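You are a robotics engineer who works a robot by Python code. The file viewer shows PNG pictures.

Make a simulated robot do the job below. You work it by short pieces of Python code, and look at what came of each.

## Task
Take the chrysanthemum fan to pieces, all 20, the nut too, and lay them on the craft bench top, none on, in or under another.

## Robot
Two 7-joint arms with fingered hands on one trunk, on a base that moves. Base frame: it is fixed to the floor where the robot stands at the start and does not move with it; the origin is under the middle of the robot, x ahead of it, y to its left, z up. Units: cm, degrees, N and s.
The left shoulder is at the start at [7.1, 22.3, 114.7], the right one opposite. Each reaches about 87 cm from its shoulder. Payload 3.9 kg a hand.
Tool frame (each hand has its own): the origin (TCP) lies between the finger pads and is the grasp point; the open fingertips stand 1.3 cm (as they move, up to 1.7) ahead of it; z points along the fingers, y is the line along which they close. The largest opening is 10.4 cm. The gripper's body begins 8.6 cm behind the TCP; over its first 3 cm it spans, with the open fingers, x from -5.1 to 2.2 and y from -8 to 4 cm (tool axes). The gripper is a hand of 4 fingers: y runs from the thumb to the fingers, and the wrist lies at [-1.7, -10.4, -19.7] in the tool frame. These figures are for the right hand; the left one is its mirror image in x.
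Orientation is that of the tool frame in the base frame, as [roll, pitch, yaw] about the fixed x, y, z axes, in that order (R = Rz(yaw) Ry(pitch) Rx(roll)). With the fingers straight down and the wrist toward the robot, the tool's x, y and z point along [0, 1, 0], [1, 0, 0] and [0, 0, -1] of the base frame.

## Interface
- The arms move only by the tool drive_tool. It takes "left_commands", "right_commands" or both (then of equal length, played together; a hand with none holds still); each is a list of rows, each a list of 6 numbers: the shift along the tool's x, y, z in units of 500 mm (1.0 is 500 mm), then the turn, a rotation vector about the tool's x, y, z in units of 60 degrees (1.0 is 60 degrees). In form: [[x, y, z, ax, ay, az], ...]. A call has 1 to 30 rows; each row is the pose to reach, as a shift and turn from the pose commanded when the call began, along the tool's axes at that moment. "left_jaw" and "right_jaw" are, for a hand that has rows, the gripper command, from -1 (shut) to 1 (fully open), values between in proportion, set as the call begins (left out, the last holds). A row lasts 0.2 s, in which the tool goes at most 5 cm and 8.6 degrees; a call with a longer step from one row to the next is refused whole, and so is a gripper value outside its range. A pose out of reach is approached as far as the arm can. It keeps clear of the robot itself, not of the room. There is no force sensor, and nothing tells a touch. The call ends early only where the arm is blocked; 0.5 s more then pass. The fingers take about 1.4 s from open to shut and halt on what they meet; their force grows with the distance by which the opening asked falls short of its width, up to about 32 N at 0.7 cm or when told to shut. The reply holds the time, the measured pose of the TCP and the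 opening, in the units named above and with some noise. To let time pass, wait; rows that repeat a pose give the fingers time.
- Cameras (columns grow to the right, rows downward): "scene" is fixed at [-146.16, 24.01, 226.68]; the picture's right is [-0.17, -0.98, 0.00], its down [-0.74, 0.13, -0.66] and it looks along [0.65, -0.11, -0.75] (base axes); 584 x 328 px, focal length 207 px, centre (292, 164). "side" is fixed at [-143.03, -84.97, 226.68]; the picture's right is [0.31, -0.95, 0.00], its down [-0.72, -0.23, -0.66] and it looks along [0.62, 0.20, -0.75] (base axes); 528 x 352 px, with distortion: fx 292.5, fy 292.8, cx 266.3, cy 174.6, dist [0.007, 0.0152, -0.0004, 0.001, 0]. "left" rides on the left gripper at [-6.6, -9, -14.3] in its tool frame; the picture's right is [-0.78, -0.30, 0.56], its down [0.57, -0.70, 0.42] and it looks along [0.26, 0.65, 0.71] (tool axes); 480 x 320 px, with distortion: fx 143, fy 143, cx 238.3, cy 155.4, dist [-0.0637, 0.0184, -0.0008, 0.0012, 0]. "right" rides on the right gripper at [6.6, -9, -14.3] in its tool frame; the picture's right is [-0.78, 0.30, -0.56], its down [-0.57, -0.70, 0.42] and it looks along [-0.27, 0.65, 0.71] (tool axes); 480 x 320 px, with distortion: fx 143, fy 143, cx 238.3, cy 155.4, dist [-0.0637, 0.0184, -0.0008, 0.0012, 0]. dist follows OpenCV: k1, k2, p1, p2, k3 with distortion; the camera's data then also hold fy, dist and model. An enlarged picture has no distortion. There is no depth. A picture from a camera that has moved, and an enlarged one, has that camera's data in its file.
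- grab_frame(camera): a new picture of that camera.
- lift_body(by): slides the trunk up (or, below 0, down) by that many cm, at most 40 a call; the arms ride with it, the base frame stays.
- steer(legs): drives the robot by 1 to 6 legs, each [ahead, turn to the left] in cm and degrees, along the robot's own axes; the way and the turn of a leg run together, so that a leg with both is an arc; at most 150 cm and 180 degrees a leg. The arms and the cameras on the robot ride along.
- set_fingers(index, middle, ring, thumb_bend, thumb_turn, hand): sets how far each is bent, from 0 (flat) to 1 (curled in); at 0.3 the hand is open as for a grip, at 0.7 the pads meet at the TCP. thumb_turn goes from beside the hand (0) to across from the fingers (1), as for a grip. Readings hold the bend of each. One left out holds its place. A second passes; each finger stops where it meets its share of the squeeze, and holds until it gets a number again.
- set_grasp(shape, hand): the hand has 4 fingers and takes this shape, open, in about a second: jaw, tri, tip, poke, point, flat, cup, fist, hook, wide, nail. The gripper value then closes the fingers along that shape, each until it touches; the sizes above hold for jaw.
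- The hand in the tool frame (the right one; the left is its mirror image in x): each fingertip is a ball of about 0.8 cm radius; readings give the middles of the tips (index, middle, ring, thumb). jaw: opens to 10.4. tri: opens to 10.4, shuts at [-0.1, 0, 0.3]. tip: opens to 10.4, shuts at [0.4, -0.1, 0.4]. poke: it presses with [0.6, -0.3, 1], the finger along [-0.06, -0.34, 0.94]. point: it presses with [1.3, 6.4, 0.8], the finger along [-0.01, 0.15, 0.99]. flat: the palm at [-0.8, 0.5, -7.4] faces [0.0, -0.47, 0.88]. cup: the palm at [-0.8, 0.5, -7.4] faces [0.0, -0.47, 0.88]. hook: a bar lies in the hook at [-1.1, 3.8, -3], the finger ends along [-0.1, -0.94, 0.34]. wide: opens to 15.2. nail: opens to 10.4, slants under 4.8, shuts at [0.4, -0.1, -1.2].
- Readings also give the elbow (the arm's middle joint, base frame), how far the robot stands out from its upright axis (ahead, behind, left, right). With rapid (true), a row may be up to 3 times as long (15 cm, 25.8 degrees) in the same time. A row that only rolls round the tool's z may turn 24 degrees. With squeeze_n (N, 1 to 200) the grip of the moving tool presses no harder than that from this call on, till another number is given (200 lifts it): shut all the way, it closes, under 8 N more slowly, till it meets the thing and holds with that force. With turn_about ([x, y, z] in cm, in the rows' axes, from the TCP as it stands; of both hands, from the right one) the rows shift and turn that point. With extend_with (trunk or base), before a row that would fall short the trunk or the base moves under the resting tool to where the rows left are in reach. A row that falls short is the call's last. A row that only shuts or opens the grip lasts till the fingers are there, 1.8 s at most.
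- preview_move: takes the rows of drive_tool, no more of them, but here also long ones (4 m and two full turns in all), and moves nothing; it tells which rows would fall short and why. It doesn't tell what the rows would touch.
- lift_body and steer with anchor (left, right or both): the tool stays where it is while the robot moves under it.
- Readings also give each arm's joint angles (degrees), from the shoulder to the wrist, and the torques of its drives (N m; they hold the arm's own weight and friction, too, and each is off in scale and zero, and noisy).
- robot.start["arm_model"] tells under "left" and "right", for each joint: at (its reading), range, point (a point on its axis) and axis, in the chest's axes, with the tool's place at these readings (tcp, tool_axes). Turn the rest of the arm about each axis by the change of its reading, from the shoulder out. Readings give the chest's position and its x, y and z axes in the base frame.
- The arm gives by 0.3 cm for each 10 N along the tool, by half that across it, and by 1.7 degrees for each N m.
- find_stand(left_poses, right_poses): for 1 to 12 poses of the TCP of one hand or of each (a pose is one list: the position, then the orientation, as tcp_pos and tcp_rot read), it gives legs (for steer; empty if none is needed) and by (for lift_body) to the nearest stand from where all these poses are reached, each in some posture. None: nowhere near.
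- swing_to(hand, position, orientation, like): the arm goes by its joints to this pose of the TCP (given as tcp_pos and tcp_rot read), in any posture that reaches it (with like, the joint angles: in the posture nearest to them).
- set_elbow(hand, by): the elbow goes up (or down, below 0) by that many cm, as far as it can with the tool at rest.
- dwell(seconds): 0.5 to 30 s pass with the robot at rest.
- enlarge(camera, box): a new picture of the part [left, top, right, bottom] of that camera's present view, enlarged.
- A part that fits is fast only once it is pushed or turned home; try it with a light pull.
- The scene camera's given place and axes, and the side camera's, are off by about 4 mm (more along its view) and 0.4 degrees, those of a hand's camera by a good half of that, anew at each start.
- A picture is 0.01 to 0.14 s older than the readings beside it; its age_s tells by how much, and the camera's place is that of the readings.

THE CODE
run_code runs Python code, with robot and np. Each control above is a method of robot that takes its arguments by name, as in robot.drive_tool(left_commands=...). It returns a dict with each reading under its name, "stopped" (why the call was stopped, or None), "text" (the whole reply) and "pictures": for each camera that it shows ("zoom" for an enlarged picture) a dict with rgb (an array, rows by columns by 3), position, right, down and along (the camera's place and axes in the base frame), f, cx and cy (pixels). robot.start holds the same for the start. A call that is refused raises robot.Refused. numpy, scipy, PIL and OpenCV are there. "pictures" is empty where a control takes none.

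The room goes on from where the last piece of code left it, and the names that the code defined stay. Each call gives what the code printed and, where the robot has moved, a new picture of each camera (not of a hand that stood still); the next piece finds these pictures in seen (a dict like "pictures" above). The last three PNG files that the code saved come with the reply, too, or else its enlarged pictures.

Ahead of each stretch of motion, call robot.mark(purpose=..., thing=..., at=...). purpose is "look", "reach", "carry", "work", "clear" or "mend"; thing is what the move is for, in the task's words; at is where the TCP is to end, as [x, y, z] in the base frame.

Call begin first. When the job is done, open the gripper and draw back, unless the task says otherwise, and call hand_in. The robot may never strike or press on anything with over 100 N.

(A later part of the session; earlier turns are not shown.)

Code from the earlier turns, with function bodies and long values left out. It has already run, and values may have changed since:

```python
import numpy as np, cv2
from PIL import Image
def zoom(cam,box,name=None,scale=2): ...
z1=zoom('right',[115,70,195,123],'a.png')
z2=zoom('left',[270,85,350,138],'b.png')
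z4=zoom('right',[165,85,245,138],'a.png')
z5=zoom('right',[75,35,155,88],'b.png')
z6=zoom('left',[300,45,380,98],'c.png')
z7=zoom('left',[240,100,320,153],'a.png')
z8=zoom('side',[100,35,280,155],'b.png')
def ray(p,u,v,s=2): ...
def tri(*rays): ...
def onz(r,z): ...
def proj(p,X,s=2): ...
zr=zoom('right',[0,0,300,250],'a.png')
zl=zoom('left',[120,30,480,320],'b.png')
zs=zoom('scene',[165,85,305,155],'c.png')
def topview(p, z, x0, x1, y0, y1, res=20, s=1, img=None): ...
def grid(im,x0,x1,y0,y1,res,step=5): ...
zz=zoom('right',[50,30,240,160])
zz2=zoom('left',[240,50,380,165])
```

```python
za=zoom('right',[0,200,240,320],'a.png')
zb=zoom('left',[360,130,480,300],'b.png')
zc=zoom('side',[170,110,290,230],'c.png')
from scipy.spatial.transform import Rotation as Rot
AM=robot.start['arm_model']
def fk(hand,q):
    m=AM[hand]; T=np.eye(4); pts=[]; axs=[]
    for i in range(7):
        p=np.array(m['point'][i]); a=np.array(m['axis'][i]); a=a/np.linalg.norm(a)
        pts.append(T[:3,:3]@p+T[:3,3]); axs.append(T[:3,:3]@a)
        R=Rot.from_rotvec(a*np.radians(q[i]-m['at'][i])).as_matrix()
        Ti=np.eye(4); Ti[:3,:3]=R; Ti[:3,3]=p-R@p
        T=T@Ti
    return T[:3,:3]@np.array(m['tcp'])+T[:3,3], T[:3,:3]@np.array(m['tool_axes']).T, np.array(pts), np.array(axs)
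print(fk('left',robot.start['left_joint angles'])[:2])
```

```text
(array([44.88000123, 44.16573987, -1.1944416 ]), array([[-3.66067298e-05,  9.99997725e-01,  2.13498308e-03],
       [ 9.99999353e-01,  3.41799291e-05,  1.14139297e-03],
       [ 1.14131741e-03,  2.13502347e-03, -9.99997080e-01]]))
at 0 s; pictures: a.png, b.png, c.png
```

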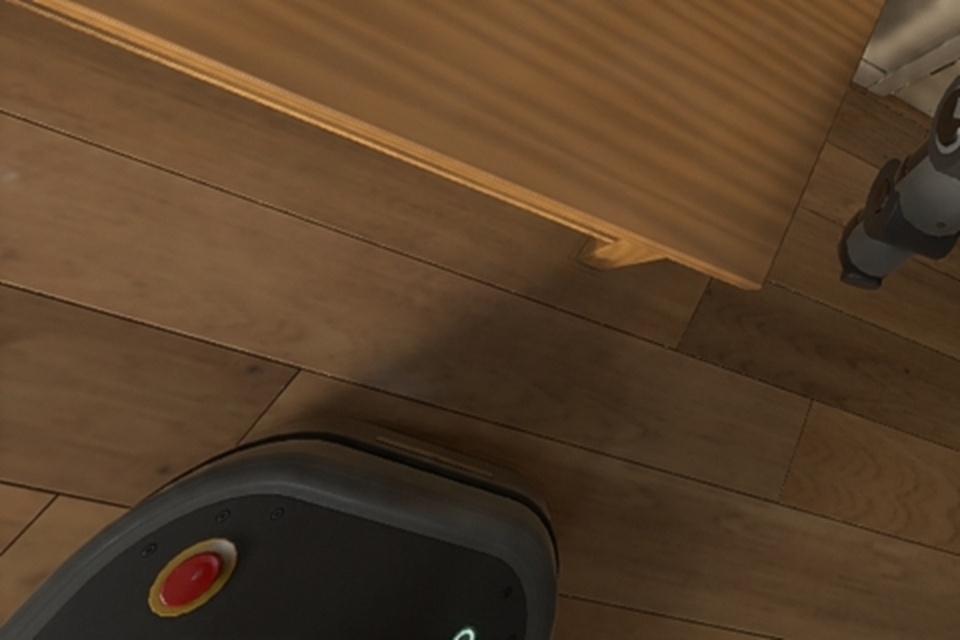

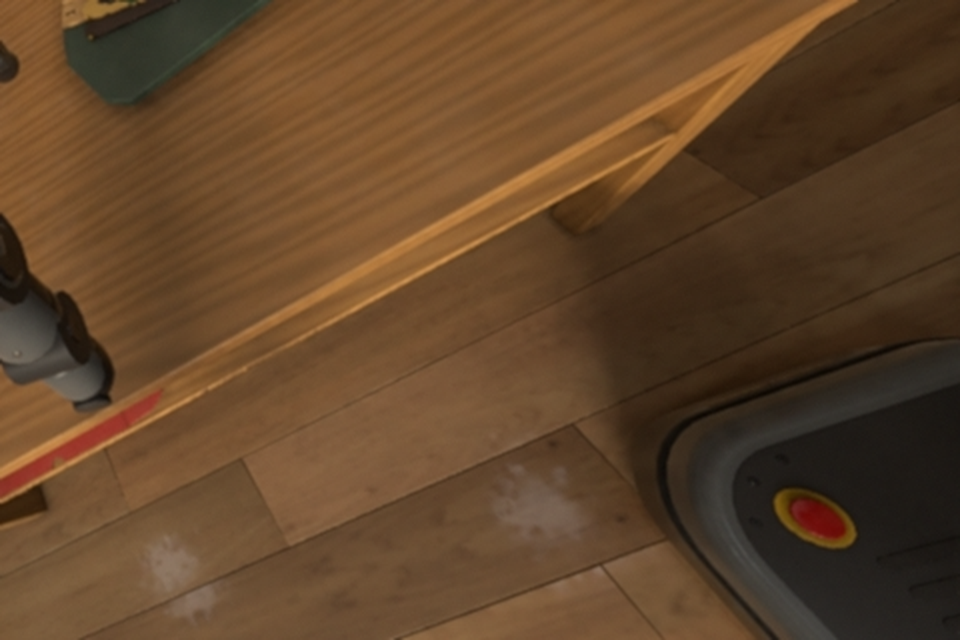

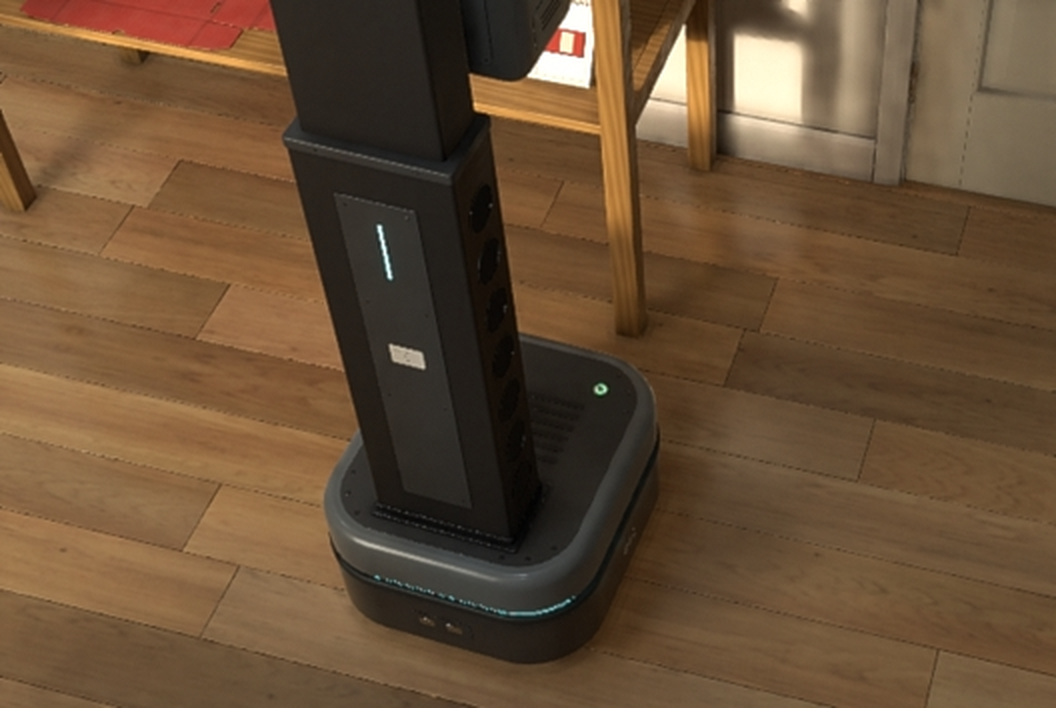

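```python
print('button',tri(ray(za,192,578),ray(zb,817,517)))
print('leg foot',onz(ray(za,601,268),0),onz(ray(zb,580,235),0),onz(ray(za,580,258),0))
for z in (15,20):
    print(z,onz(ray(za,330,437),z),onz(ray(za,500,488),z),onz(ray(za,130,510),z),onz(ray(zb,700,415),z),onz(ray(zb,740,605),z))
def Rdown(a,tilt=None):
    # tool z down, tool y at angle a (deg) from +x
    a=np.radians(a); y=np.array([np.cos(a),np.sin(a),0]); z=np.array([0,0,-1.]); x=np.cross(y,z)
    return np.stack([x,y,z],1)
def ik(hand,p,R,q0,it=60):
    q=np.array(q0,float); rg=np.array(AM[hand]['range'])
    for k in range(it):
        pc,Rc,pts,axs=fk(hand,q)
        e=np.r_[p-pc,20*Rot.from_matrix(R@Rc.T).as_rotvec()]
        if np.linalg.norm(e)<0.02 and k>3: break
        J=np.array([np.r_[np.cross(axs[i],pc-pts[i]),20*axs[i]] for i in range(7)]).T
        Jp=J.T@np.linalg.inv(J@J.T+0.5*np.eye(6))
        mid=rg.mean(1); hw=(rg[:,1]-rg[:,0])/2
        g=-((q-mid)/hw)**5*0.1
        dq=Jp@e+(np.eye(7)-Jp@J)@g
        dq=np.degrees(dq); m=np.abs(dq).max()
        if m>15: dq*=15/m
        q=np.clip(q+dq,rg[:,0]+2,rg[:,1]-2)
    pc,Rc,pts,axs=fk(hand,q)
    return q,np.linalg.norm(np.r_[p-pc,20*Rot.from_matrix(R@Rc.T).as_rotvec()]),pts
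def tochest(st,p,R):
    x,y,h,z=st; Rz=Rot.from_euler('z',h,degrees=True).as_matrix()
    return Rz.T@(np.array(p)-[x,y,z]),Rz.T@R
PV=np.array([70.9,22.8])
for st in [(19,22,0,118),(18,0,0,118)]:
  print('stand',st)
  for hand,offs,ths in [('right',90,[-67,-40,-20,0,20,40]),('left',-90,[73,50,25,0,-20,-40]),('left',90,[-67,-40,-20,0])]:
    q=robot.start[hand+'_joint angles']
    for th in ths:
        p=np.r_[PV+9*np.array([np.cos(np.radians(th)),np.sin(np.radians(th))]),85]
        q,e,pts=ik(hand,*tochest(st,p,Rdown(th+offs)),q)
        print(hand,offs,th,q.round(0),round(e,1),'elbow',(pts[3]+[st[0],st[1],st[3]]).round(0))
```

```text
button (array([14.61, 12.12, 25.18]), [0.0, 0.0])
leg foot [47.26 -4.51  0.  ] [46.75 -1.08  0.  ] [47.33 -0.78  0.  ]
15 [23.11 11.17 15.  ] [23.37 -7.81 15.  ] [14.75 21.34 15.  ] [23.22 10.28 15.  ] [ 7.92 22.06 15.  ]
20 [23.98 10.87 20.  ] [24.23 -7.22 20.  ] [16.01 20.55 20.  ] [23.79 11.49 20.  ] [ 9.16 22.75 20.  ]
stand (19, 22, 0, 118)
right 90 -67 [  60.   59.  -69.  102. -126.   50. -138.] 0.0 elbow [ 49. -20. 114.]
right 90 -40 [  66.   53.  -78.   83.  -90.   37. -170.] 7.2 elbow [ 51. -17. 114.]
right 90 -20 [  55.   36.  -54.   64.  -89.   56. -170.] 20.2 elbow [ 52. -11. 107.]
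right 90 0 [  64.   18.  -46.   31.  -86.   71. -170.] 31.8 elbow [ 55.  -1. 108.]
right 90 20 [  82.   -5.  -62.    4.  -69.   81. -170.] 40.2 elbow [ 54.  12. 114.]
right 90 40 [  91.    0. -145.   21.   40.   87. -170.] 50.5 elbow [ 55.   9. 115.]
left -90 73 [ 29.  47. -50. 118.  25. -69.  49.] 0.0 elbow [ 41.  62. 101.]
left -90 50 [ 38.  48. -52. 109.  46. -57.  22.] 0.0 elbow [ 45.  62. 104.]
left -90 25 [ 49.  44. -55.  96.  73. -54. -13.] 0.0 elbow [ 49.  59. 106.]
left -90 0 [ 58.  33. -55.  77.  92. -64. -47.] 0.0 elbow [ 53.  53. 108.]
left -90 -20 [ 65.  23. -55.  61.  99. -76. -69.] 0.0 elbow [ 55.  48. 109.]
left -90 -40 [ 72.  12. -56.  45. 102. -87. -89.] 0.0 elbow [ 56.  41. 111.]
left 90 -67 [ 57.  16. -73.  91.  23. -98. 104.] 0.0 elbow [ 52.  45. 104.]
left 90 -40 [  60.    7.  -68.   74.   26. -108.  119.] 0.0 elbow [ 53.  41. 104.]
left 90 -20 [  62.    3.  -63.   61.   29. -113.  130.] 0.0 elbow [ 53.  38. 105.]
left 90 0 [  72.    6.  -73.   55.   53. -113.  150.] 0.0 elbow [ 55.  38. 109.]
stand (18, 0, 0, 118)
right 90 -67 [  74.   21.  -75.   75. -132.   59. -125.] 0.0 elbow [ 55. -23. 112.]
right 90 -40 [  82.   17.  -88.   55.  -91.   36. -170.] 1.4 elbow [ 56. -20. 115.]
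right 90 -20 [  76.   -2.  -64.   20.  -82.   49. -170.] 20.7 elbow [ 53. -12. 111.]
right 90 0 [ 101.   -7. -145.   25.   78.   90. -170.] 55.0 elbow [ 53.  -8. 119.]
right 90 20 [  98.   -4. -145.   25.   82.  113. -170.] 58.9 elbow [ 54. -10. 118.]
right 90 40 [  95.   -6. -145.   25.   85.  113. -170.] 59.7 elbow [ 53.  -9. 116.]
left -90 73 [  6.  55. -15. 114.  46. -61.  15.] 0.0 elbow [ 30.  46. 101.]
left -90 50 [ 18.  57. -20. 102.  69. -60. -15.] 0.0 elbow [ 35.  45. 103.]
left -90 25 [ 32.  52. -26.  87.  85. -70. -45.] 0.0 elbow [ 41.  43. 105.]
left -90 0 [ 45.  45. -32.  73.  93. -83. -69.] 0.0 elbow [ 47.  39. 106.]
left -90 -20 [ 52.  39. -37.  63.  95. -92. -85.] 0.0 elbow [ 50.  35. 107.]
left -90 -40 [  58.   35.  -43.   59.   97. -100. -100.] 0.0 elbow [ 52.  32. 108.]
left 90 -67 [ 34.  45. -55. 113.  17. -90.  86.] 0.0 elbow [ 43.  39. 102.]
left 90 -40 [  39.   36.  -52.   99.   17. -103.  102.] 0.0 elbow [ 46.  35. 101.]
left 90 -20 [  42.   30.  -49.   88.   18. -111.  113.] 0.0 elbow [ 47.  32. 101.]
left 90 0 [  54.   37.  -60.   82.   40. -113.  137.] 0.2 elbow [ 50.  33. 106.]
at 0 s; pictures: none, as the robot has not moved
```

```python
def eul(R): return Rot.from_matrix(R).as_euler('xyz',degrees=True)
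def Rof(e): return Rot.from_euler('xyz',e,degrees=True).as_matrix()
def rows_from(p0,R0,poses):
    return [list(map(float,np.r_[R0.T@(np.array(p)-p0)/50,np.degrees(Rot.from_matrix(R0.T@R).as_rotvec())/60])) for p,R in poses]
def u2(a): return np.array([np.cos(np.radians(a)),np.sin(np.radians(a))])
def chain(st,seq,hand='left',q=None,verbose=True):
    q=robot.start[hand+'_joint angles'] if q is None else q
    out=[]
    for nm,p,a in seq:
        q,e,pts=ik(hand,*tochest(st,p,Rdown(a)),q)
        out.append((nm,q.round(0).astype(int).tolist(),round(e,1),round(np.linalg.norm(pts[5]-pts[1]),1)))
        if verbose: print(out[-1])
    return out
for st in [(19,12,0,120),(16,15,-15,120)]:
    print(st)
    seq=[('nut%d'%a,[*PV,88.7],a) for a in (-30,-60,-90,-120,-150,-180)]
    chain(st,seq)
    seq=[('nut%d'%a,[*PV,88.7],a) for a in (0,30,60,90,120)]
    chain(st,seq)
    seq=[('g%d'%th,[*(PV+9*u2(th)),85.3-th*0.028],th-90) for th in (73,40,0,-20,-40,-58,-67)]
    chain(st,seq)
    seq=[('A',[x,60.5,82],0) for x in (47,67,87)]+[('B',[x,85,82],0) for x in (47,67)]+[('F',[56,y,82],-140) for y in (42,28,14,6)]
    chain(st,seq)
```

```text
(19, 12, 0, 120)
('nut-30', [24, 51, -43, 125, 34, -66, 33], np.float64(0.0), np.float64(38.1))
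('nut-60', [31, 58, -43, 119, 66, -57, -4], np.float64(0.0), np.float64(41.9))
('nut-90', [40, 55, -44, 108, 92, -67, -43], np.float64(0.0), np.float64(46.9))
('nut-120', [49, 48, -47, 94, 103, -84, -73], np.float64(0.0), np.float64(51.6))
('nut-150', [58, 40, -53, 83, 105, -100, -98], np.float64(0.0), np.float64(55.0))
('nut-180', [65, 35, -62, 78, 104, -111, -122], np.float64(0.0), np.float64(56.5))
('nut0', [29, 49, -53, 125, 18, -82, 69], np.float64(0.0), np.float64(36.8))
('nut30', [31, 36, -54, 118, 10, -105, 92], np.float64(0.0), np.float64(39.1))
('nut60', [59, 42, -76, 114, 43, -113, 139], np.float64(0.0), np.float64(43.2))
('nut90', [73, 39, -84, 103, 72, -113, 170], np.float64(0.0), np.float64(48.3))
('nut120', [119, 14, -136, 86, 140, -75, 170], np.float64(1.6), np.float64(53.2))
('g73', [13, 50, -35, 116, 28, -61, 33], np.float64(0.0), np.float64(41.4))
('g40', [31, 53, -41, 103, 65, -54, -8], np.float64(0.0), np.float64(48.4))
('g0', [49, 41, -46, 79, 92, -71, -57], np.float64(0.0), np.float64(56.3))
('g-20', [57, 33, -48, 68, 97, -82, -75], np.float64(0.0), np.float64(59.1))
('g-40', [63, 26, -52, 60, 100, -91, -91], np.float64(0.0), np.float64(60.7))
('g-58', [67, 22, -56, 57, 101, -99, -102], np.float64(0.0), np.float64(61.2))
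('g-67', [68, 21, -59, 58, 102, -102, -108], np.float64(0.0), np.float64(61.0))
('A', [-41, 17, 32, 132, 50, -67, -23], np.float64(0.0), np.float64(35.8))
('A', [-8, 30, 18, 107, 38, -69, -9], np.float64(0.0), np.float64(45.5))
('A', [32, 34, 3, 59, 37, -59, -11], np.float64(0.0), np.float64(59.8))
('B', [-21, 46, 46, 77, 74, -72, -50], np.float64(0.0), np.float64(56.7))
('B', [19, 56, 19, 42, 68, -63, -49], np.float64(0.0), np.float64(63.1))
('F', [5, 53, -14, 113, 90, -109, -103], np.float64(0.0), np.float64(45.0))
('F', [16, 46, -30, 118, 86, -102, -86], np.float64(0.0), np.float64(42.7))
('F', [28, 32, -46, 113, 80, -95, -72], np.float64(0.0), np.float64(44.9))
('F', [36, 22, -53, 105, 78, -90, -67], np.float64(0.0), np.float64(48.0))
(16, 15, -15, 120)
('nut-30', [7, 57, -26, 128, 33, -66, 36], np.float64(0.0), np.float64(36.3))
('nut-60', [12, 66, -26, 124, 64, -55, -1], np.float64(0.0), np.float64(40.0))
('nut-90', [23, 66, -28, 113, 92, -65, -40], np.float64(0.0), np.float64(44.9))
('nut-120', [34, 59, -33, 100, 102, -83, -70], np.float64(0.0), np.float64(49.6))
('nut-150', [44, 53, -40, 90, 105, -100, -94], np.float64(0.0), np.float64(52.9))
('nut-180', [53, 49, -51, 86, 103, -111, -118], np.float64(0.0), np.float64(54.4))
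('nut0', [15, 57, -39, 129, 17, -83, 73], np.float64(0.0), np.float64(35.0))
('nut30', [21, 45, -42, 122, 10, -107, 95], np.float64(0.0), np.float64(37.3))
('nut60', [52, 57, -70, 119, 47, -113, 144], np.float64(0.0), np.float64(41.3))
('nut90', [79, 55, -93, 109, 81, -104, 170], np.float64(2.2), np.float64(46.3))
('nut120', [119, 26, -145, 91, 143, -71, 170], np.float64(2.0), np.float64(51.2))
('g73', [-4, 51, -17, 120, 26, -62, 35], np.float64(0.0), np.float64(39.6))
('g40', [12, 60, -24, 108, 63, -53, -5], np.float64(0.0), np.float64(46.5))
('g0', [35, 52, -32, 86, 90, -70, -53], np.float64(0.0), np.float64(54.2))
('g-20', [44, 46, -36, 77, 95, -81, -71], np.float64(0.0), np.float64(56.9))
('g-40', [51, 41, -41, 70, 98, -91, -86], np.float64(0.0), np.float64(58.6))
('g-58', [56, 38, -46, 68, 100, -99, -97], np.float64(0.0), np.float64(59.0))
('g-67', [58, 37, -49, 69, 101, -102, -102], np.float64(0.0), np.float64(58.9))
('A', [-46, 2, 44, 135, 51, -69, -27], np.float64(0.0), np.float64(34.5))
('A', [-17, 22, 34, 112, 37, -71, -11], np.float64(0.0), np.float64(43.7))
('A', [18, 38, 21, 67, 34, -62, -11], np.float64(0.0), np.float64(57.9))
('B', [-32, 36, 64, 80, 72, -74, -51], np.float64(0.0), np.float64(55.8))
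('B', [-4, 55, 43, 52, 66, -65, -46], np.float64(0.0), np.float64(61.9))
('F', [-14, 51, 6, 117, 89, -109, -102], np.float64(0.0), np.float64(43.2))
('F', [0, 48, -14, 123, 86, -100, -84], np.float64(0.0), np.float64(40.9))
('F', [18, 38, -33, 117, 79, -94, -70], np.float64(0.0), np.float64(43.2))
('F', [27, 30, -42, 109, 76, -90, -65], np.float64(0.0), np.float64(46.3))
at 0 s; pictures: none, as the robot has not moved
```

```python
robot.mark(purpose='reach',thing='nut of the chrysanthemum fan',at=[70.9,22.8,88.7])
r=robot.lift_body(by=6)
r=robot.steer(legs=[[4,48],[14,0],[4,-60]])
print(r['text'])
```

```text
clock: 7.8
left_tcp_pos: [69.5, 47.08, 119.45]
left_tcp_rot: [-180.0, -0.1, 78.3]
left_gripper_width: 10.4
left_shape: jaw
left_bend: [0.3, 0.3, 0.3, 0.3, 0.98]
left_fingertips: [[-1.2, 5.93, 0.3], [1.1, 5.94, 0.4], [3.53, 6.04, -0.02], [-0.05, -5.94, 0.1]]
left_joint angles: [3.4, 71.9, 38.0, 123.5, 78.4, -100.7, 22.5]
left_joint torques: [6.69, 9.5, 8.79, -1.26, -0.9, 0.6, -0.1]
left_elbow: [36.91, 60.18, 113.5]
right_tcp_pos: [65.51, 0.86, 112.85]
right_tcp_rot: [180.0, 0.0, 78.3]
right_gripper_width: 10.38
right_shape: jaw
right_bend: [0.3, 0.3, 0.3, 0.3, 0.98]
right_fingertips: [[1.22, 5.87, 0.22], [-1.12, 5.98, 0.41], [-3.49, 5.91, 0.04], [-0.05, -5.99, 0.12]]
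right_joint angles: [83.8, 54.0, -53.8, 110.0, -113.9, 94.1, -110.8]
right_joint torques: [17.31, 5.0, 6.55, -2.37, 0.09, -0.3, 0.09]
right_elbow: [41.7, -30.09, 126.46]
trunk travel left (down, up): [-66.1, 27.9]
robot x, y, heading: [16.44, 13.24, -11.8]
stands out: [58.3, 24.2, 57.5, 43.6]
chest position: [16.59, 12.91, 120.73]
chest axes: [[0.9794, -0.202, -0.0004], [0.202, 0.9794, 0.0001], [0.0004, -0.0002, 1.0]]
at 8 s; pictures: scene, right, left, side
```

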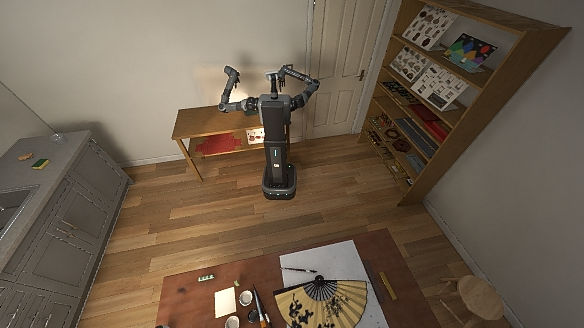

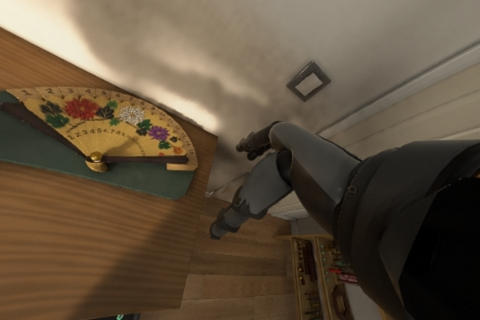

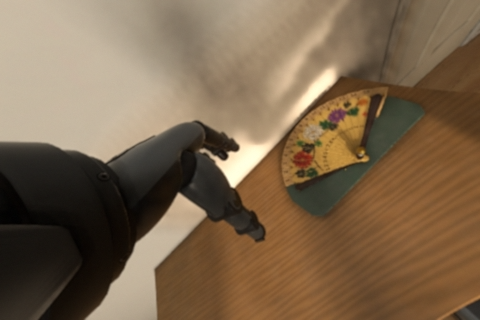

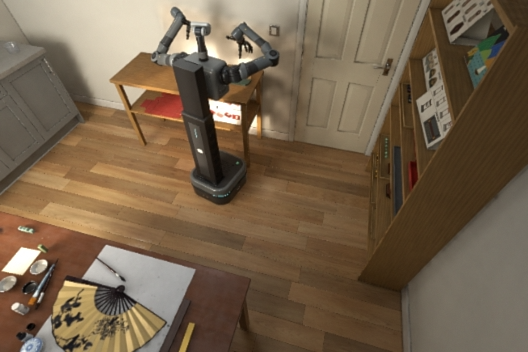

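```python
last=r
def zoom_at(cam,X,w=80,name=None,scale=2):
    g=robot.grab_frame(camera=cam)['pictures'][cam]
    u,v=proj(g,X,1)
    H,W=g['rgb'].shape[:2]; h=w*H/W
    l=int(np.clip(round(u-w/2),0,W-w)); t=int(np.clip(round(v-h/2),0,H-int(round(h))))
    return zoom(cam,[l,t,l+int(w),t+int(round(h))],name,scale)
y1=zoom_at('right',[70.9,22.8,86],60,'a.png')
y2=zoom_at('left',[70.9,22.8,86],60,'b.png')
for p in (y1,y2):
    print(p['position'],[proj(p,X).round(0) for X in ([70.85,22.79,89.17],[70.19,20.67,83.31],[69.71,22.81,83.28],[71.59,27.89,83.27])])
```

```text
[ 57.98   9.19 127.13] [array([440., 235.]), array([636., 472.]), array([455., 449.]), array([143., 221.])]
[ 59.31  42.38 133.82] [array([508., 256.]), array([608., 333.]), array([544., 426.]), array([241., 544.])]
at 8 s; pictures: a.png, b.png
```

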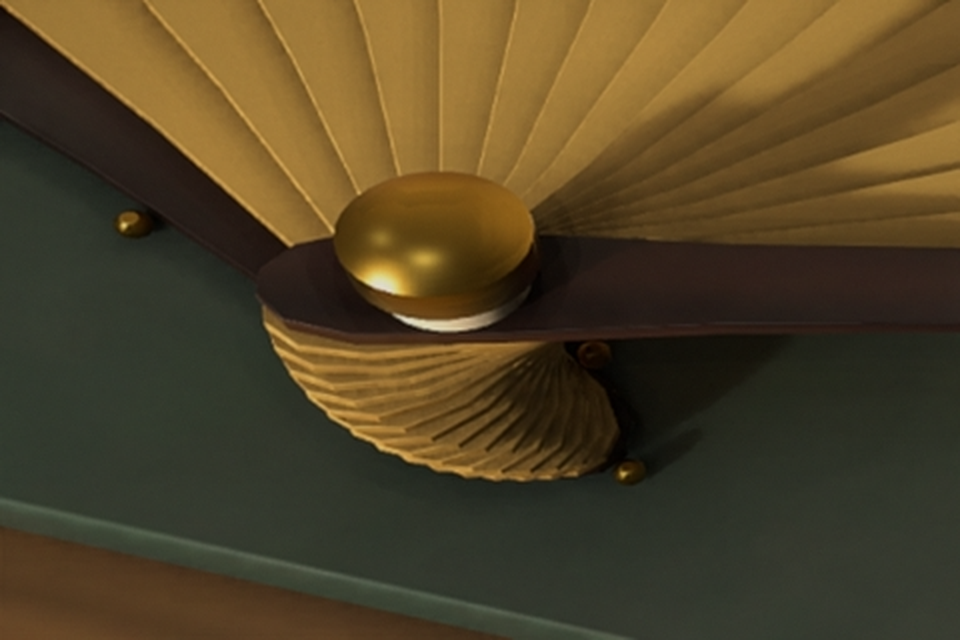

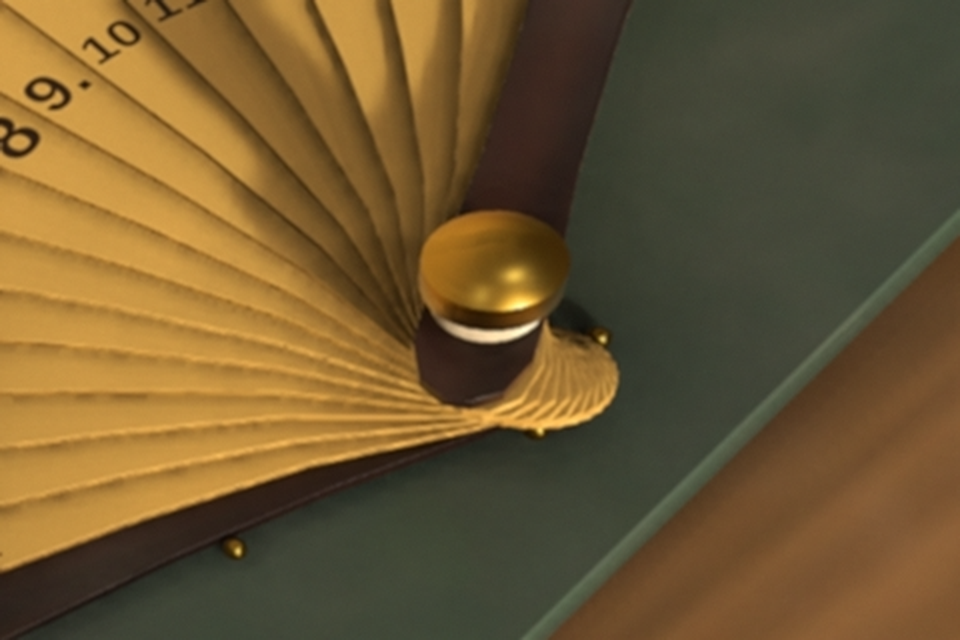

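```python
from scipy.spatial.transform import Slerp
print('ballA',tri(ray(y1,629,471),ray(y2,600,337)),'ballC',tri(ray(y1,131,222),ray(y2,232,547)))
print('nut rim ctr',tri(ray(y1,436,235),ray(y2,495,262)))
print('nut dia',np.linalg.norm(onz(ray(y1,334,240),88.9)-onz(ray(y1,537,232),88.9)),np.linalg.norm(onz(ray(y2,419,265),88.9)-onz(ray(y2,571,260),88.9)))
CMD={}
def sync(r,hand='left'):
    CMD[hand]=(np.array(r[hand+'_tcp_pos'],float),Rof(r[hand+'_tcp_rot']))
sync(last); sync(last,'right')
def yang(R): return float(np.degrees(np.arctan2(R[1,1],R[0,1])))
def make_path(p0,R0,wps,v=4.2,w=8.0,blend=3.0,ease=True):
    """wps: list of (p,R[,v]); corners rounded; returns row poses"""
    P=[np.array(p0,float)]+[np.array(x[0],float) for x in wps]; Rs=[R0]+[x[1] for x in wps]
    V=[x[2] if len(x)>2 else v for x in wps]
    n=len(wps); sl=Slerp(np.arange(n+1),Rot.from_matrix(np.array(Rs)))
    L=[np.linalg.norm(P[i+1]-P[i]) for i in range(n)]
    def lin(s):
        i=min(int(s),n-1); return P[i]+(s-i)*(P[i+1]-P[i])
    def pos(s):
        k=int(round(s))
        if 0<k<n and blend>0 and L[k-1]>1e-6 and L[k]>1e-6:
            a=min(0.45,blend/L[k-1]); b=min(0.45,blend/L[k])
            if k-a<=s<=k+b:
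                t=0.5*(s-(k-a))/a if s<k else 0.5+0.5*(s-k)/b
                return (1-t)**2*lin(k-a)+2*t*(1-t)*P[k]+t*t*lin(k+b)
        return lin(s)
    S=np.linspace(0,n,200*n+1); PP=np.array([pos(s) for s in S]); RR=sl(S)
    dp=np.linalg.norm(np.diff(PP,axis=0),axis=1); da=np.degrees((RR[:-1].inv()*RR[1:]).magnitude())
    vv=np.array([V[min(int(s),n-1)] for s in (S[:-1]+S[1:])/2])
    dt=np.maximum(dp/vv,da/w)+1e-9; T=np.r_[0,np.cumsum(dt)]; tot=T[-1]
    if ease and tot>2.5:
        N=int(np.ceil(tot+1.0)); st=np.ones(N); st[0]=0.55; st[-1]=0.45
    else:
        N=max(1,int(np.ceil(tot-1e-3))); st=np.ones(N)
    tt=np.cumsum(st)/st.sum()*tot
    ss=np.clip(np.interp(tt,T,S),0,n); ss[-1]=n
    return [(pos(s),sl([s]).as_matrix()[0]) for s in ss]
def show(r,hand='left'):
    print('t',r['clock'],'stop',r['stopped'],'pos',r[hand+'_tcp_pos'],'rot',r[hand+'_tcp_rot'],'w',r[hand+'_gripper_width'],'tips',r[hand+'_fingertips'],'q',r[hand+'_joint angles'],'cz',r['chest position'][2])
def play(poses,jaw=None,hand='left',quiet=False,**kw):
    global last
    for i in range(0,len(poses),30):
        ch=poses[i:i+30]
        a={hand+'_commands':rows_from(*CMD[hand],ch)}
        if jaw is not None and i==0: a[hand+'_jaw']=float(jaw)
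        last=robot.drive_tool(**a,**kw)
        CMD[hand]=(np.array(ch[-1][0],float),ch[-1][1])
        if last['stopped']:
            print('STOPPED',last['text']); sync(last,hand); raise RuntimeError('stopped')
    if not quiet: show(last,hand)
    return last
def go(wps,jaw=None,hand='left',v=4.2,w=8.0,blend=3.0,ease=True,hold=0,**kw):
    ps=make_path(*CMD[hand],wps,v,w,blend,ease)
    return play(ps+[ps[-1]]*hold,jaw,hand,**kw)
def prev(poses,hand='left'):
    return robot.preview_move(**{hand+'_commands':rows_from(*CMD[hand],poses)})['text']
def jawfor(wd,mx=10.4): return float(np.clip(2*wd/mx-1,-1,1))
NUT=np.array([70.9,22.88])
ps=make_path(*CMD['left'],[([*NUT,94],Rdown(-150))]); print(len(ps))
print(prev(ps+[([*NUT,88.8],Rdown(a)) for a in range(-150,31,30)]))
```

```text
ballA (array([70.22, 20.78, 83.21]), [0.03, 0.03]) ballC (array([71.6 , 28.02, 83.19]), [0.07, 0.07])
nut rim ctr (array([70.94, 22.91, 88.95]), [0.03, 0.03])
nut dia 2.023709465313634 2.0359027481684966
19
every row is in reach
left fingertips at the last pose, as now bent (base frame): [[76.5, 24.8, 88.5], [75.4, 26.8, 88.4], [74.2, 28.9, 88.8], [65.6, 19.8, 88.7]]
at 8 s; pictures: scene, side
```

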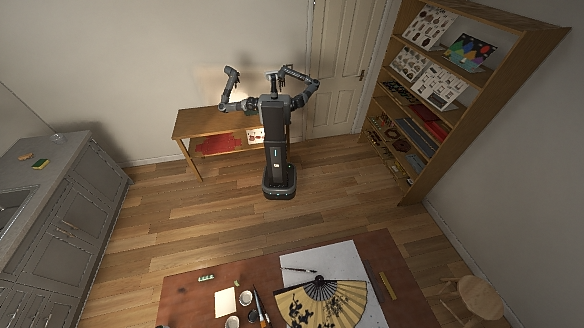

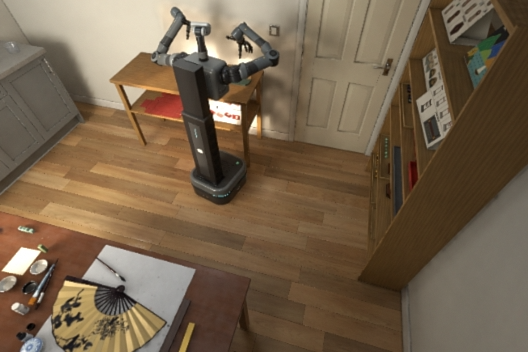

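```python
robot.mark(purpose='reach',thing='nut',at=[70.9,22.9,88.8])
r=robot.set_grasp(shape='tri',hand='left'); show(r)
r=go([([*NUT,93],Rdown(-150))],jaw=jawfor(4.0))
x1=zoom_at('left',[70.9,22.85,88],100,'a.png')
x2=zoom_at('right',[70.9,22.85,90],100,'b.png')
```

```text
t 8.7 stop None pos [69.29, 47.16, 119.35] rot [-180.0, -0.1, 78.4] w 10.41 tips [[-1.2, 5.93, 0.3], [1.1, 5.94, 0.4], [2.98, -0.68, -5.08], [-0.05, -5.94, 0.1]] q [3.4, 71.9, 38.0, 123.5, 78.4, -100.7, 22.5] cz 120.73
t 13.0 stop None pos [70.6, 22.85, 93.0] rot [-179.7, 0.0, -60.1] w 4.04 tips [[-0.87, 2.7, 0.38], [1.14, 2.89, 0.39], [2.98, -0.71, -5.34], [0.0, -2.93, 0.29]] q [47.6, 53.8, -39.9, 92.0, 107.4, -103.3, -92.9] cz 120.88
at 13 s; pictures: scene, left, side, a.png, b.png
```

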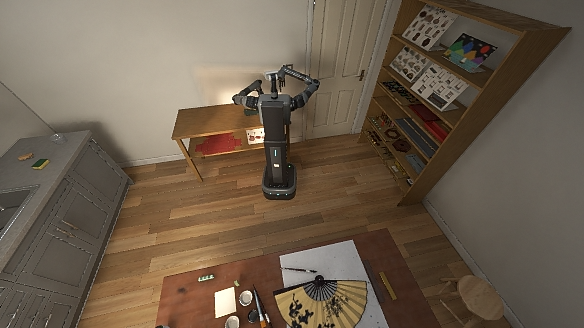

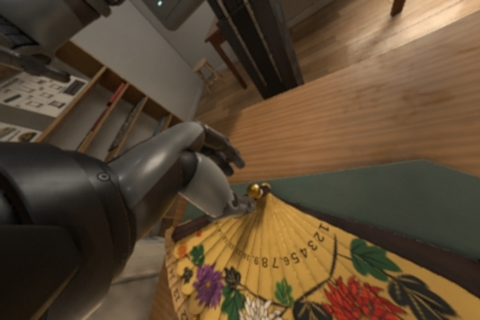

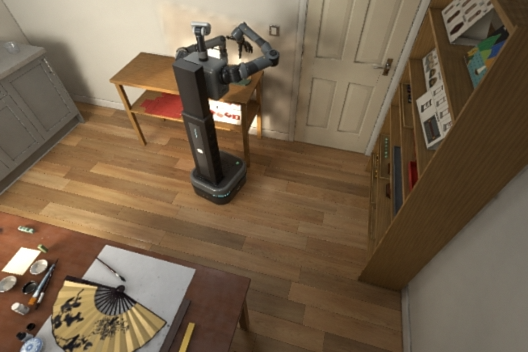

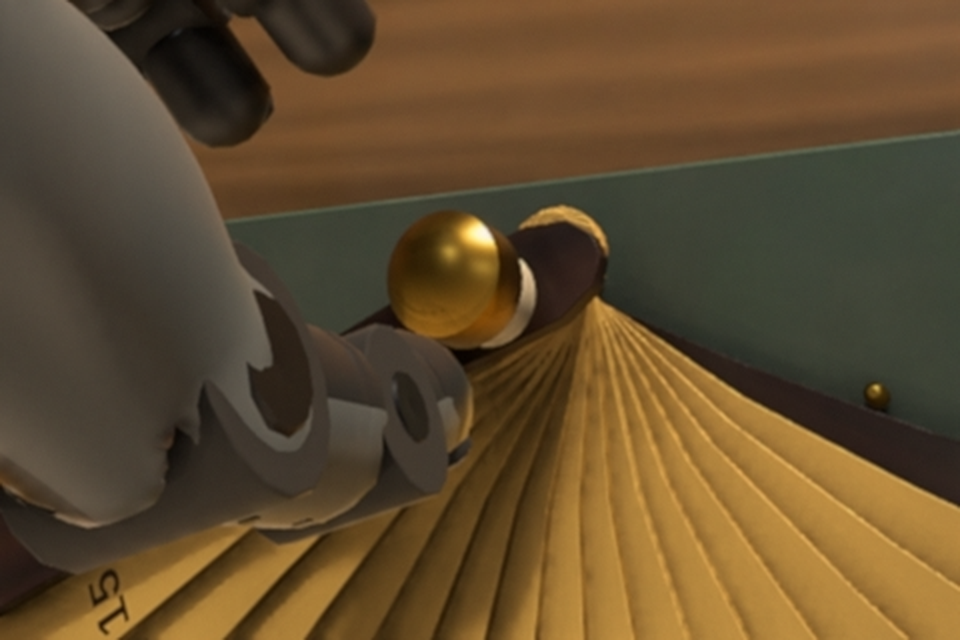

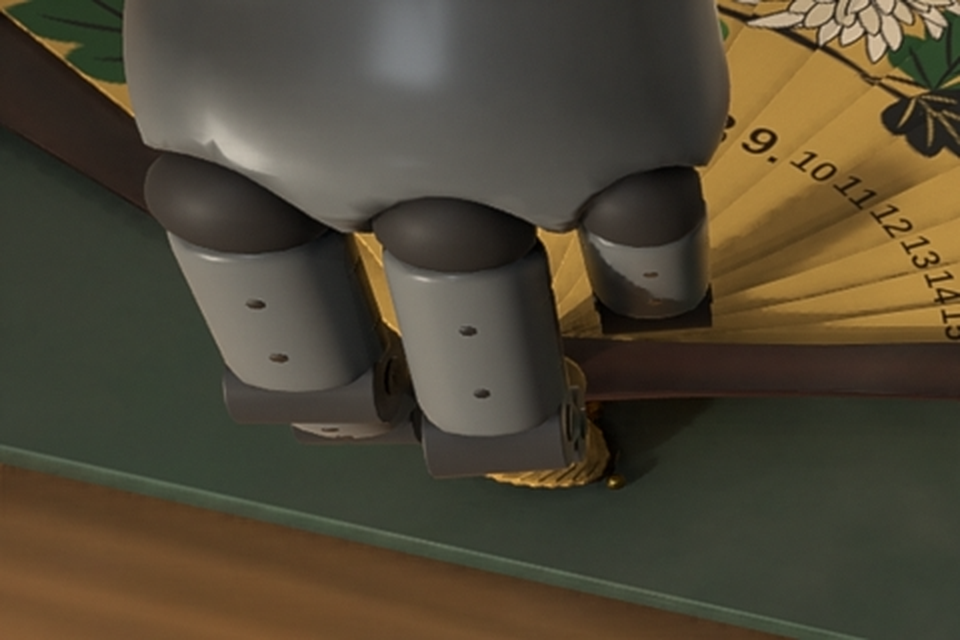

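```python
for i in range(4):
    g=robot.grab_frame(camera='left')
    print([k for k in g.keys()][:8],g.get('clock'),g.get('left_tcp_pos'),g.get('left_tcp_rot'),g['pictures']['left']['position'],g['pictures']['left']['along'])
print(x1['position'],[proj(x1,X).round(0) for X in ([70.9,22.88,88.95],[70.9,22.88,89.2],[71.6,28.0,83.2])])
print(robot.preview_move(left_commands=[[0,0,0,0,0,0]])['text'])
```

```text
['stopped', 'text', 'taken', 'pictures'] None None None [ 75.16  33.24 107.35] [-0.4292 -0.5514 -0.7153]
['stopped', 'text', 'taken', 'pictures'] None None None [ 75.16  33.24 107.35] [-0.4292 -0.5514 -0.7153]
['stopped', 'text', 'taken', 'pictures'] None None None [ 75.16  33.24 107.35] [-0.4292 -0.5514 -0.7153]
['stopped', 'text', 'taken', 'pictures'] None None None [ 75.16  33.24 107.35] [-0.4292 -0.5514 -0.7153]
[ 75.16  33.24 107.35] [array([455., 300.]), array([447., 296.]), array([894., 425.])]
every row is in reach
left fingertips at the last pose, as now bent (base frame): [[67.9, 22.2, 92.6], [68.9, 20.5, 92.6], [72.9, 20.6, 98.4], [73.3, 24.3, 92.7]]
at 13 s; pictures: scene, side
```

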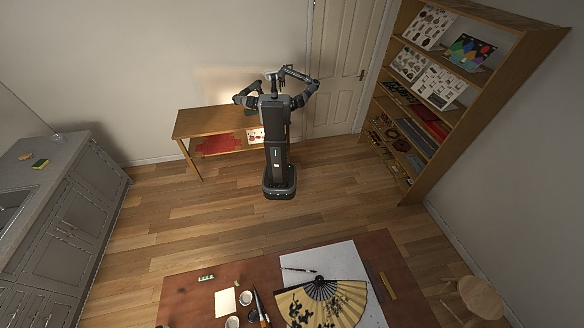

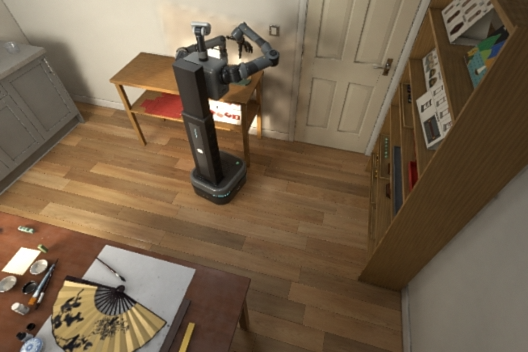

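```python
x3=zoom('left',[190,205,350,312],'a.png')
x4=zoom('left',[320,140,480,247],'b.png')
x5=zoom('left',[160,200,280,280],'c.png')
```

```text
at 13 s; pictures: a.png, b.png, c.png
```

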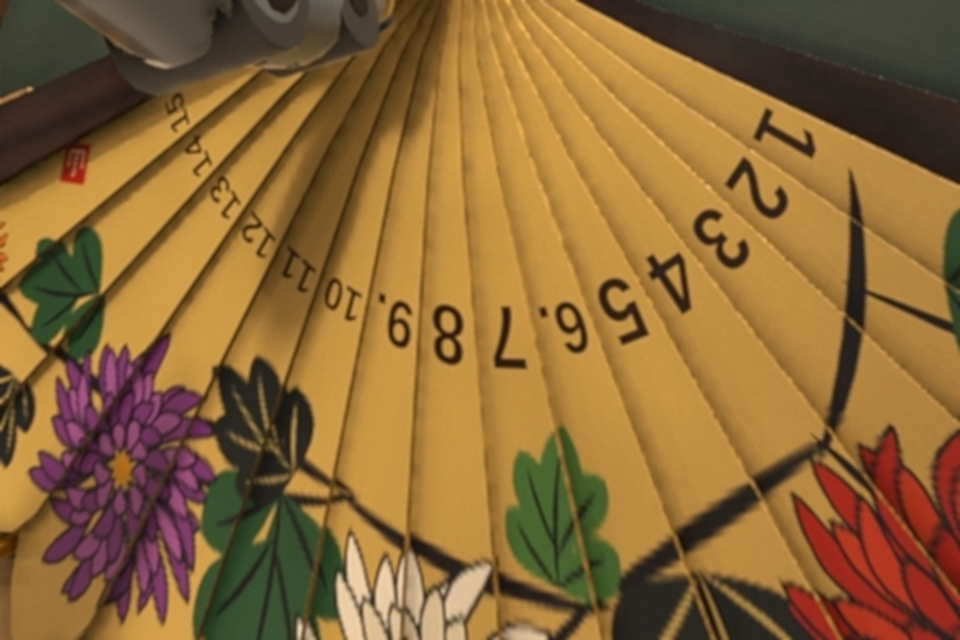

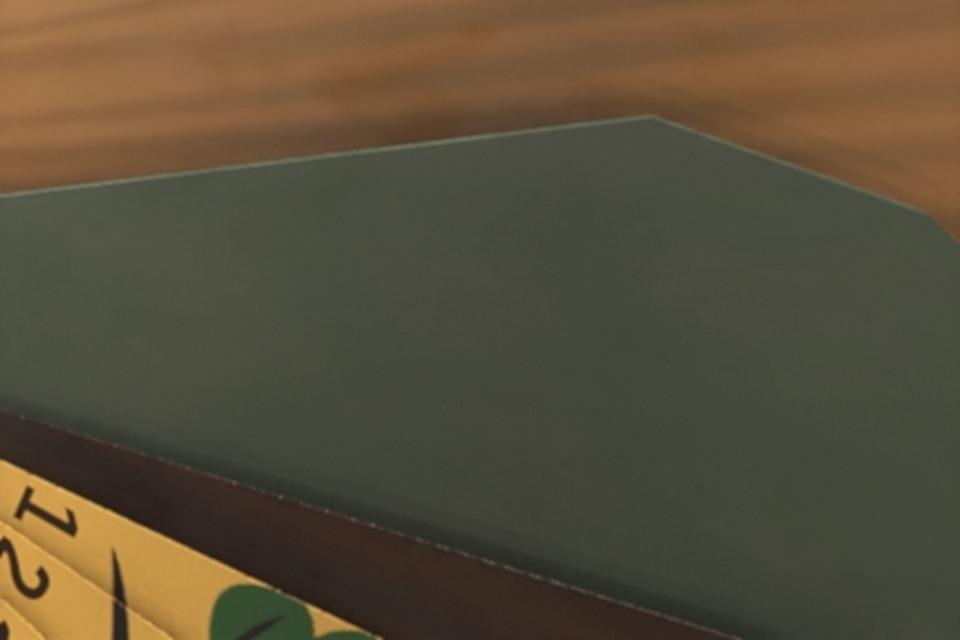

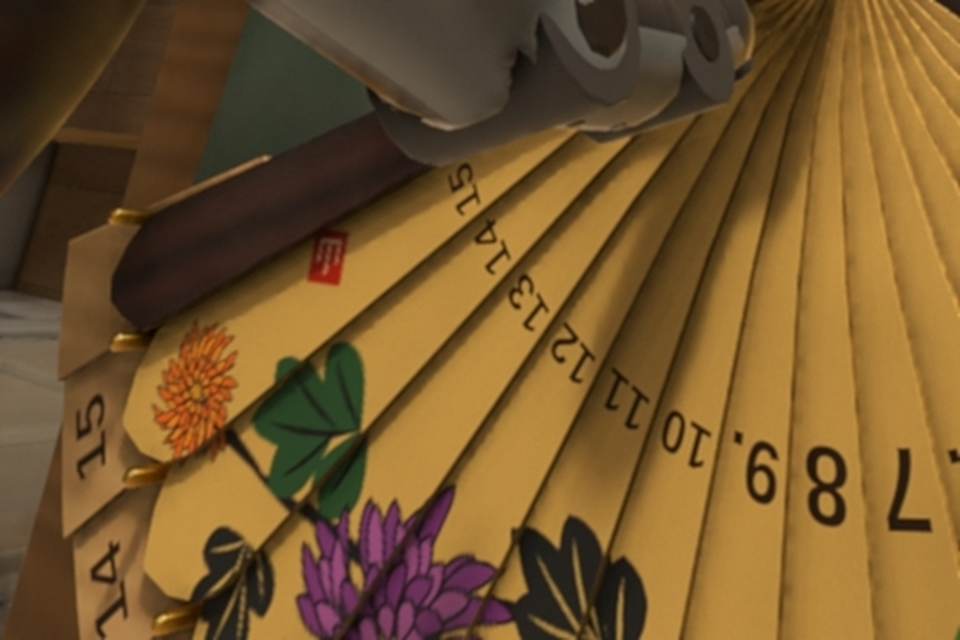

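```python
from scipy.optimize import least_squares
def camR(p):
    M=np.stack([p['right'],p['down'],p['along']],1); U,_,Vt=np.linalg.svd(M); return U@Vt
CAL={'left':np.zeros(6),'right':np.zeros(6)}
def cal(p,cam,c=None):
    c=CAL[cam] if c is None else c
    R=camR(p); q=dict(p); q['position']=np.array(p['position'])+R@c[:3]
    R2=R@Rot.from_rotvec(np.radians(c[3:])).as_matrix()
    q['right'],q['down'],q['along']=R2.T
    return q
L,Rr='left','right'
OBS={'dot6':[(z1,Rr,541,179),(z2,L,226,281),(x3,L,544,311)],
'dot9':[(z1,Rr,682,251),(z2,L,307,184),(x3,L,383,298),(x5,L,738,436),(y2,L,86,85),(z4,Rr,84,59)],
'purple':[(z4,Rr,395,131),(z6,L,50,438),(x3,L,122,469)],
'orange':[(z4,Rr,555,319),(z6,L,308,301),(x5,L,198,393)],
'stem':[(z1,Rr,209,94),(z2,L,131,486),(x3,L,850,168),(z5,Rr,681,503),(z7,L,487,307)],
'ballC':[(z1,Rr,259,284),(z2,L,311,472),(y1,Rr,131,222),(y2,L,232,547),(x1,L,876,394)],
'ballA':[(z1,Rr,487,495),(z2,L,547,348),(y1,Rr,629,471),(y2,L,600,337),(x2,Rr,615,481)],
'pin16':[(z4,Rr,631,444),(z6,L,503,203),(x5,L,116,216)],
'pin15':[(z4,Rr,627,370),(z6,L,395,219),(x5,L,117,345)],
'pin14':[(z4,Rr,609,297),(z6,L,288,244),(x5,L,131,480)],
'nutrim':[(z1,Rr,454,259),(z2,L,432,259),(y1,Rr,436,235),(y2,L,495,262),(x1,L,444,274)],
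'pin0':[(z5,Rr,291,186),(z7,L,228,474)],
'pin3':[(z5,Rr,706,219),(z7,L,225,267)],
'restc':[(z4,Rr,722,517),(z6,L,587,140),(x5,L,69,241)],
}
def bundle(OBS,sig=0.03,pr=True):
    names=list(OBS); X0=[tri(*[ray(p,u,v) for p,c,u,v in OBS[n]])[0] for n in names]
    def res(x):
        cs={'left':x[:6],'right':x[6:12]}; out=[]
        for i,n in enumerate(names):
            X=x[12+3*i:15+3*i]
            for p,c,u,v in OBS[n]:
                o,d=ray(cal(p,c,cs[c]),u,v); out+=list(np.cross(X-o,d)/sig)
        return np.r_[out,x[:12]/np.array([.2,.2,.2,.25,.25,.25]*2)]
    s=least_squares(res,np.r_[np.zeros(12),np.ravel(X0)],loss='soft_l1')
    cov=np.linalg.inv(s.jac.T@s.jac); sd=np.sqrt(np.diag(cov))
    if pr:
        print('L',s.x[:6].round(2),sd[:6].round(2)); print('R',s.x[6:12].round(2),sd[6:12].round(2))
        for i,n in enumerate(names):
            X=s.x[12+3*i:15+3*i]
            print(n,X.round(2),sd[12+3*i:15+3*i].round(2),[round(float(np.linalg.norm(np.cross(X-o,d))),2) for o,d in [ray(cal(p,c,s.x[:6] if c=='left' else s.x[6:12]),u,v) for p,c,u,v in OBS[n]]])
    return s.x[:6],s.x[6:12],{n:s.x[12+3*i:15+3*i] for i,n in enumerate(names)}
cl,cr,PT=bundle(OBS)
# camera mount in tool frame from the start data
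p=robot.start['pictures']['left']; R0=Rof(robot.start['left_tcp_rot'])
print(R0.T@camR(p), R0.T@(p['position']-np.array(robot.start['left_tcp_pos'])))
p=x1; R0=Rof(last['left_tcp_rot']); print(R0.T@camR(p), R0.T@(p['position']-np.array(last['left_tcp_pos'])))
```

```text
L [ 0.15  0.12 -0.02 -0.35  0.05 -0.39] [0.12 0.09 0.13 0.06 0.1  0.05]
R [ 0.03  0.03 -0.19  0.04  0.   -0.32] [0.14 0.12 0.15 0.11 0.15 0.08]
dot6 [79.   25.99 84.81] [0.05 0.04 0.19] [0.01, 0.02, 0.02]
dot9 [79.58 22.1  85.45] [0.04 0.04 0.19] [0.02, 0.19, 0.03, 0.05, 0.02, 0.09]
purple [84.78 15.2  86.21] [0.06 0.05 0.19] [0.02, 0.02, 0.04]
orange [81.6   8.1  86.92] [0.06 0.05 0.19] [0.1, 0.16, 0.01]
stem [75.1  32.45 83.59] [0.06 0.04 0.19] [0.06, 0.02, 0.07, 0.04, 0.03]
ballC [71.33 27.98 83.19] [0.04 0.03 0.19] [0.05, 0.04, 0.06, 0.08, 0.02]
ballA [70.06 20.74 83.16] [0.04 0.04 0.18] [0.01, 0.01, 0.08, 0.01, 0.12]
pin16 [78.3   4.21 88.01] [0.06 0.05 0.18] [0.01, 0.03, 0.01]
pin15 [81.04  5.53 87.75] [0.06 0.06 0.19] [0.03, 0.07, 0.03]
pin14 [83.46  7.27 87.54] [0.07 0.06 0.19] [0.04, 0.06, 0.03]
nutrim [70.73 22.91 88.94] [0.04 0.04 0.18] [0.05, 0.1, 0.04, 0.03, 0.01]
pin0 [75.45 42.55 84.03] [0.09 0.05 0.2 ] [0.0, 0.0]
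pin3 [83.45 38.61 84.6 ] [0.1  0.05 0.21] [0.03, 0.04]
restc [79.37  0.8  87.  ] [0.06 0.05 0.18] [0.0, 0.0, 0.0]
[[-0.776047    0.5729289   0.26363523]
 [-0.29762507 -0.70124094  0.64782749]
 [ 0.55603091  0.42428012  0.71471393]] [ -6.63482222  -8.96       -14.43160192]
[[-0.77677448  0.57176345  0.26402267]
 [-0.29409967 -0.70003915  0.6507308 ]
 [ 0.55689029  0.42782209  0.71192799]] [ -6.73395313  -9.20734769 -14.30198671]
at 13 s; pictures: none, as the robot has not moved
```

```python
CAL['left']=cl; CAL['right']=cr
MR=np.array([[-0.7753,-0.2975,0.5572],[0.5737,-0.7007,0.4240],[0.2644,0.6484,0.7140]]).T
U,_,Vt=np.linalg.svd(MR); MR=U@Vt
MP=np.array([-6.62,-8.97,-14.32])
def tcp_cam(p):
    R=camR(p)@MR.T; return np.array(p['position'])-R@MP,R
pt,Rt=tcp_cam(x1); print(pt.round(2),eul(Rt).round(2))
def save(im,name,s=2):
    Image.fromarray(im).save(name)
def big(p,s=2): return np.array(Image.fromarray(p['rgb']).resize((p['rgb'].shape[1]*s,p['rgb'].shape[0]*s),Image.LANCZOS))
def draw_ball(im,p,X,r,col=(0,255,0),s=2):
    d=np.array(X)-p['position']; D=np.linalg.norm(d); d/=D
    a=np.cross(d,[0.3,0.5,0.8]); a/=np.linalg.norm(a); b=np.cross(d,a)
    for t in np.linspace(0,2*np.pi,40):
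        u=proj(p,np.array(X)+r*(a*np.cos(t)+b*np.sin(t)),s); cv2.circle(im,tuple(int(round(k)) for k in u),1,col,-1)
x6=zoom('left',[195,135,285,225])
im=big(x6); 
for t in last['left_fingertips']:
    X=pt+Rt@np.array(t); draw_ball(im,cal(x6,'left'),X,0.8); draw_ball(im,x6,X,0.8,(255,0,0))
save(im,'a.png')
```

```text
[70.7  23.06 93.01] [-1.7992e+02  1.1000e-01 -6.0010e+01]
at 13 s; pictures: a.png
```

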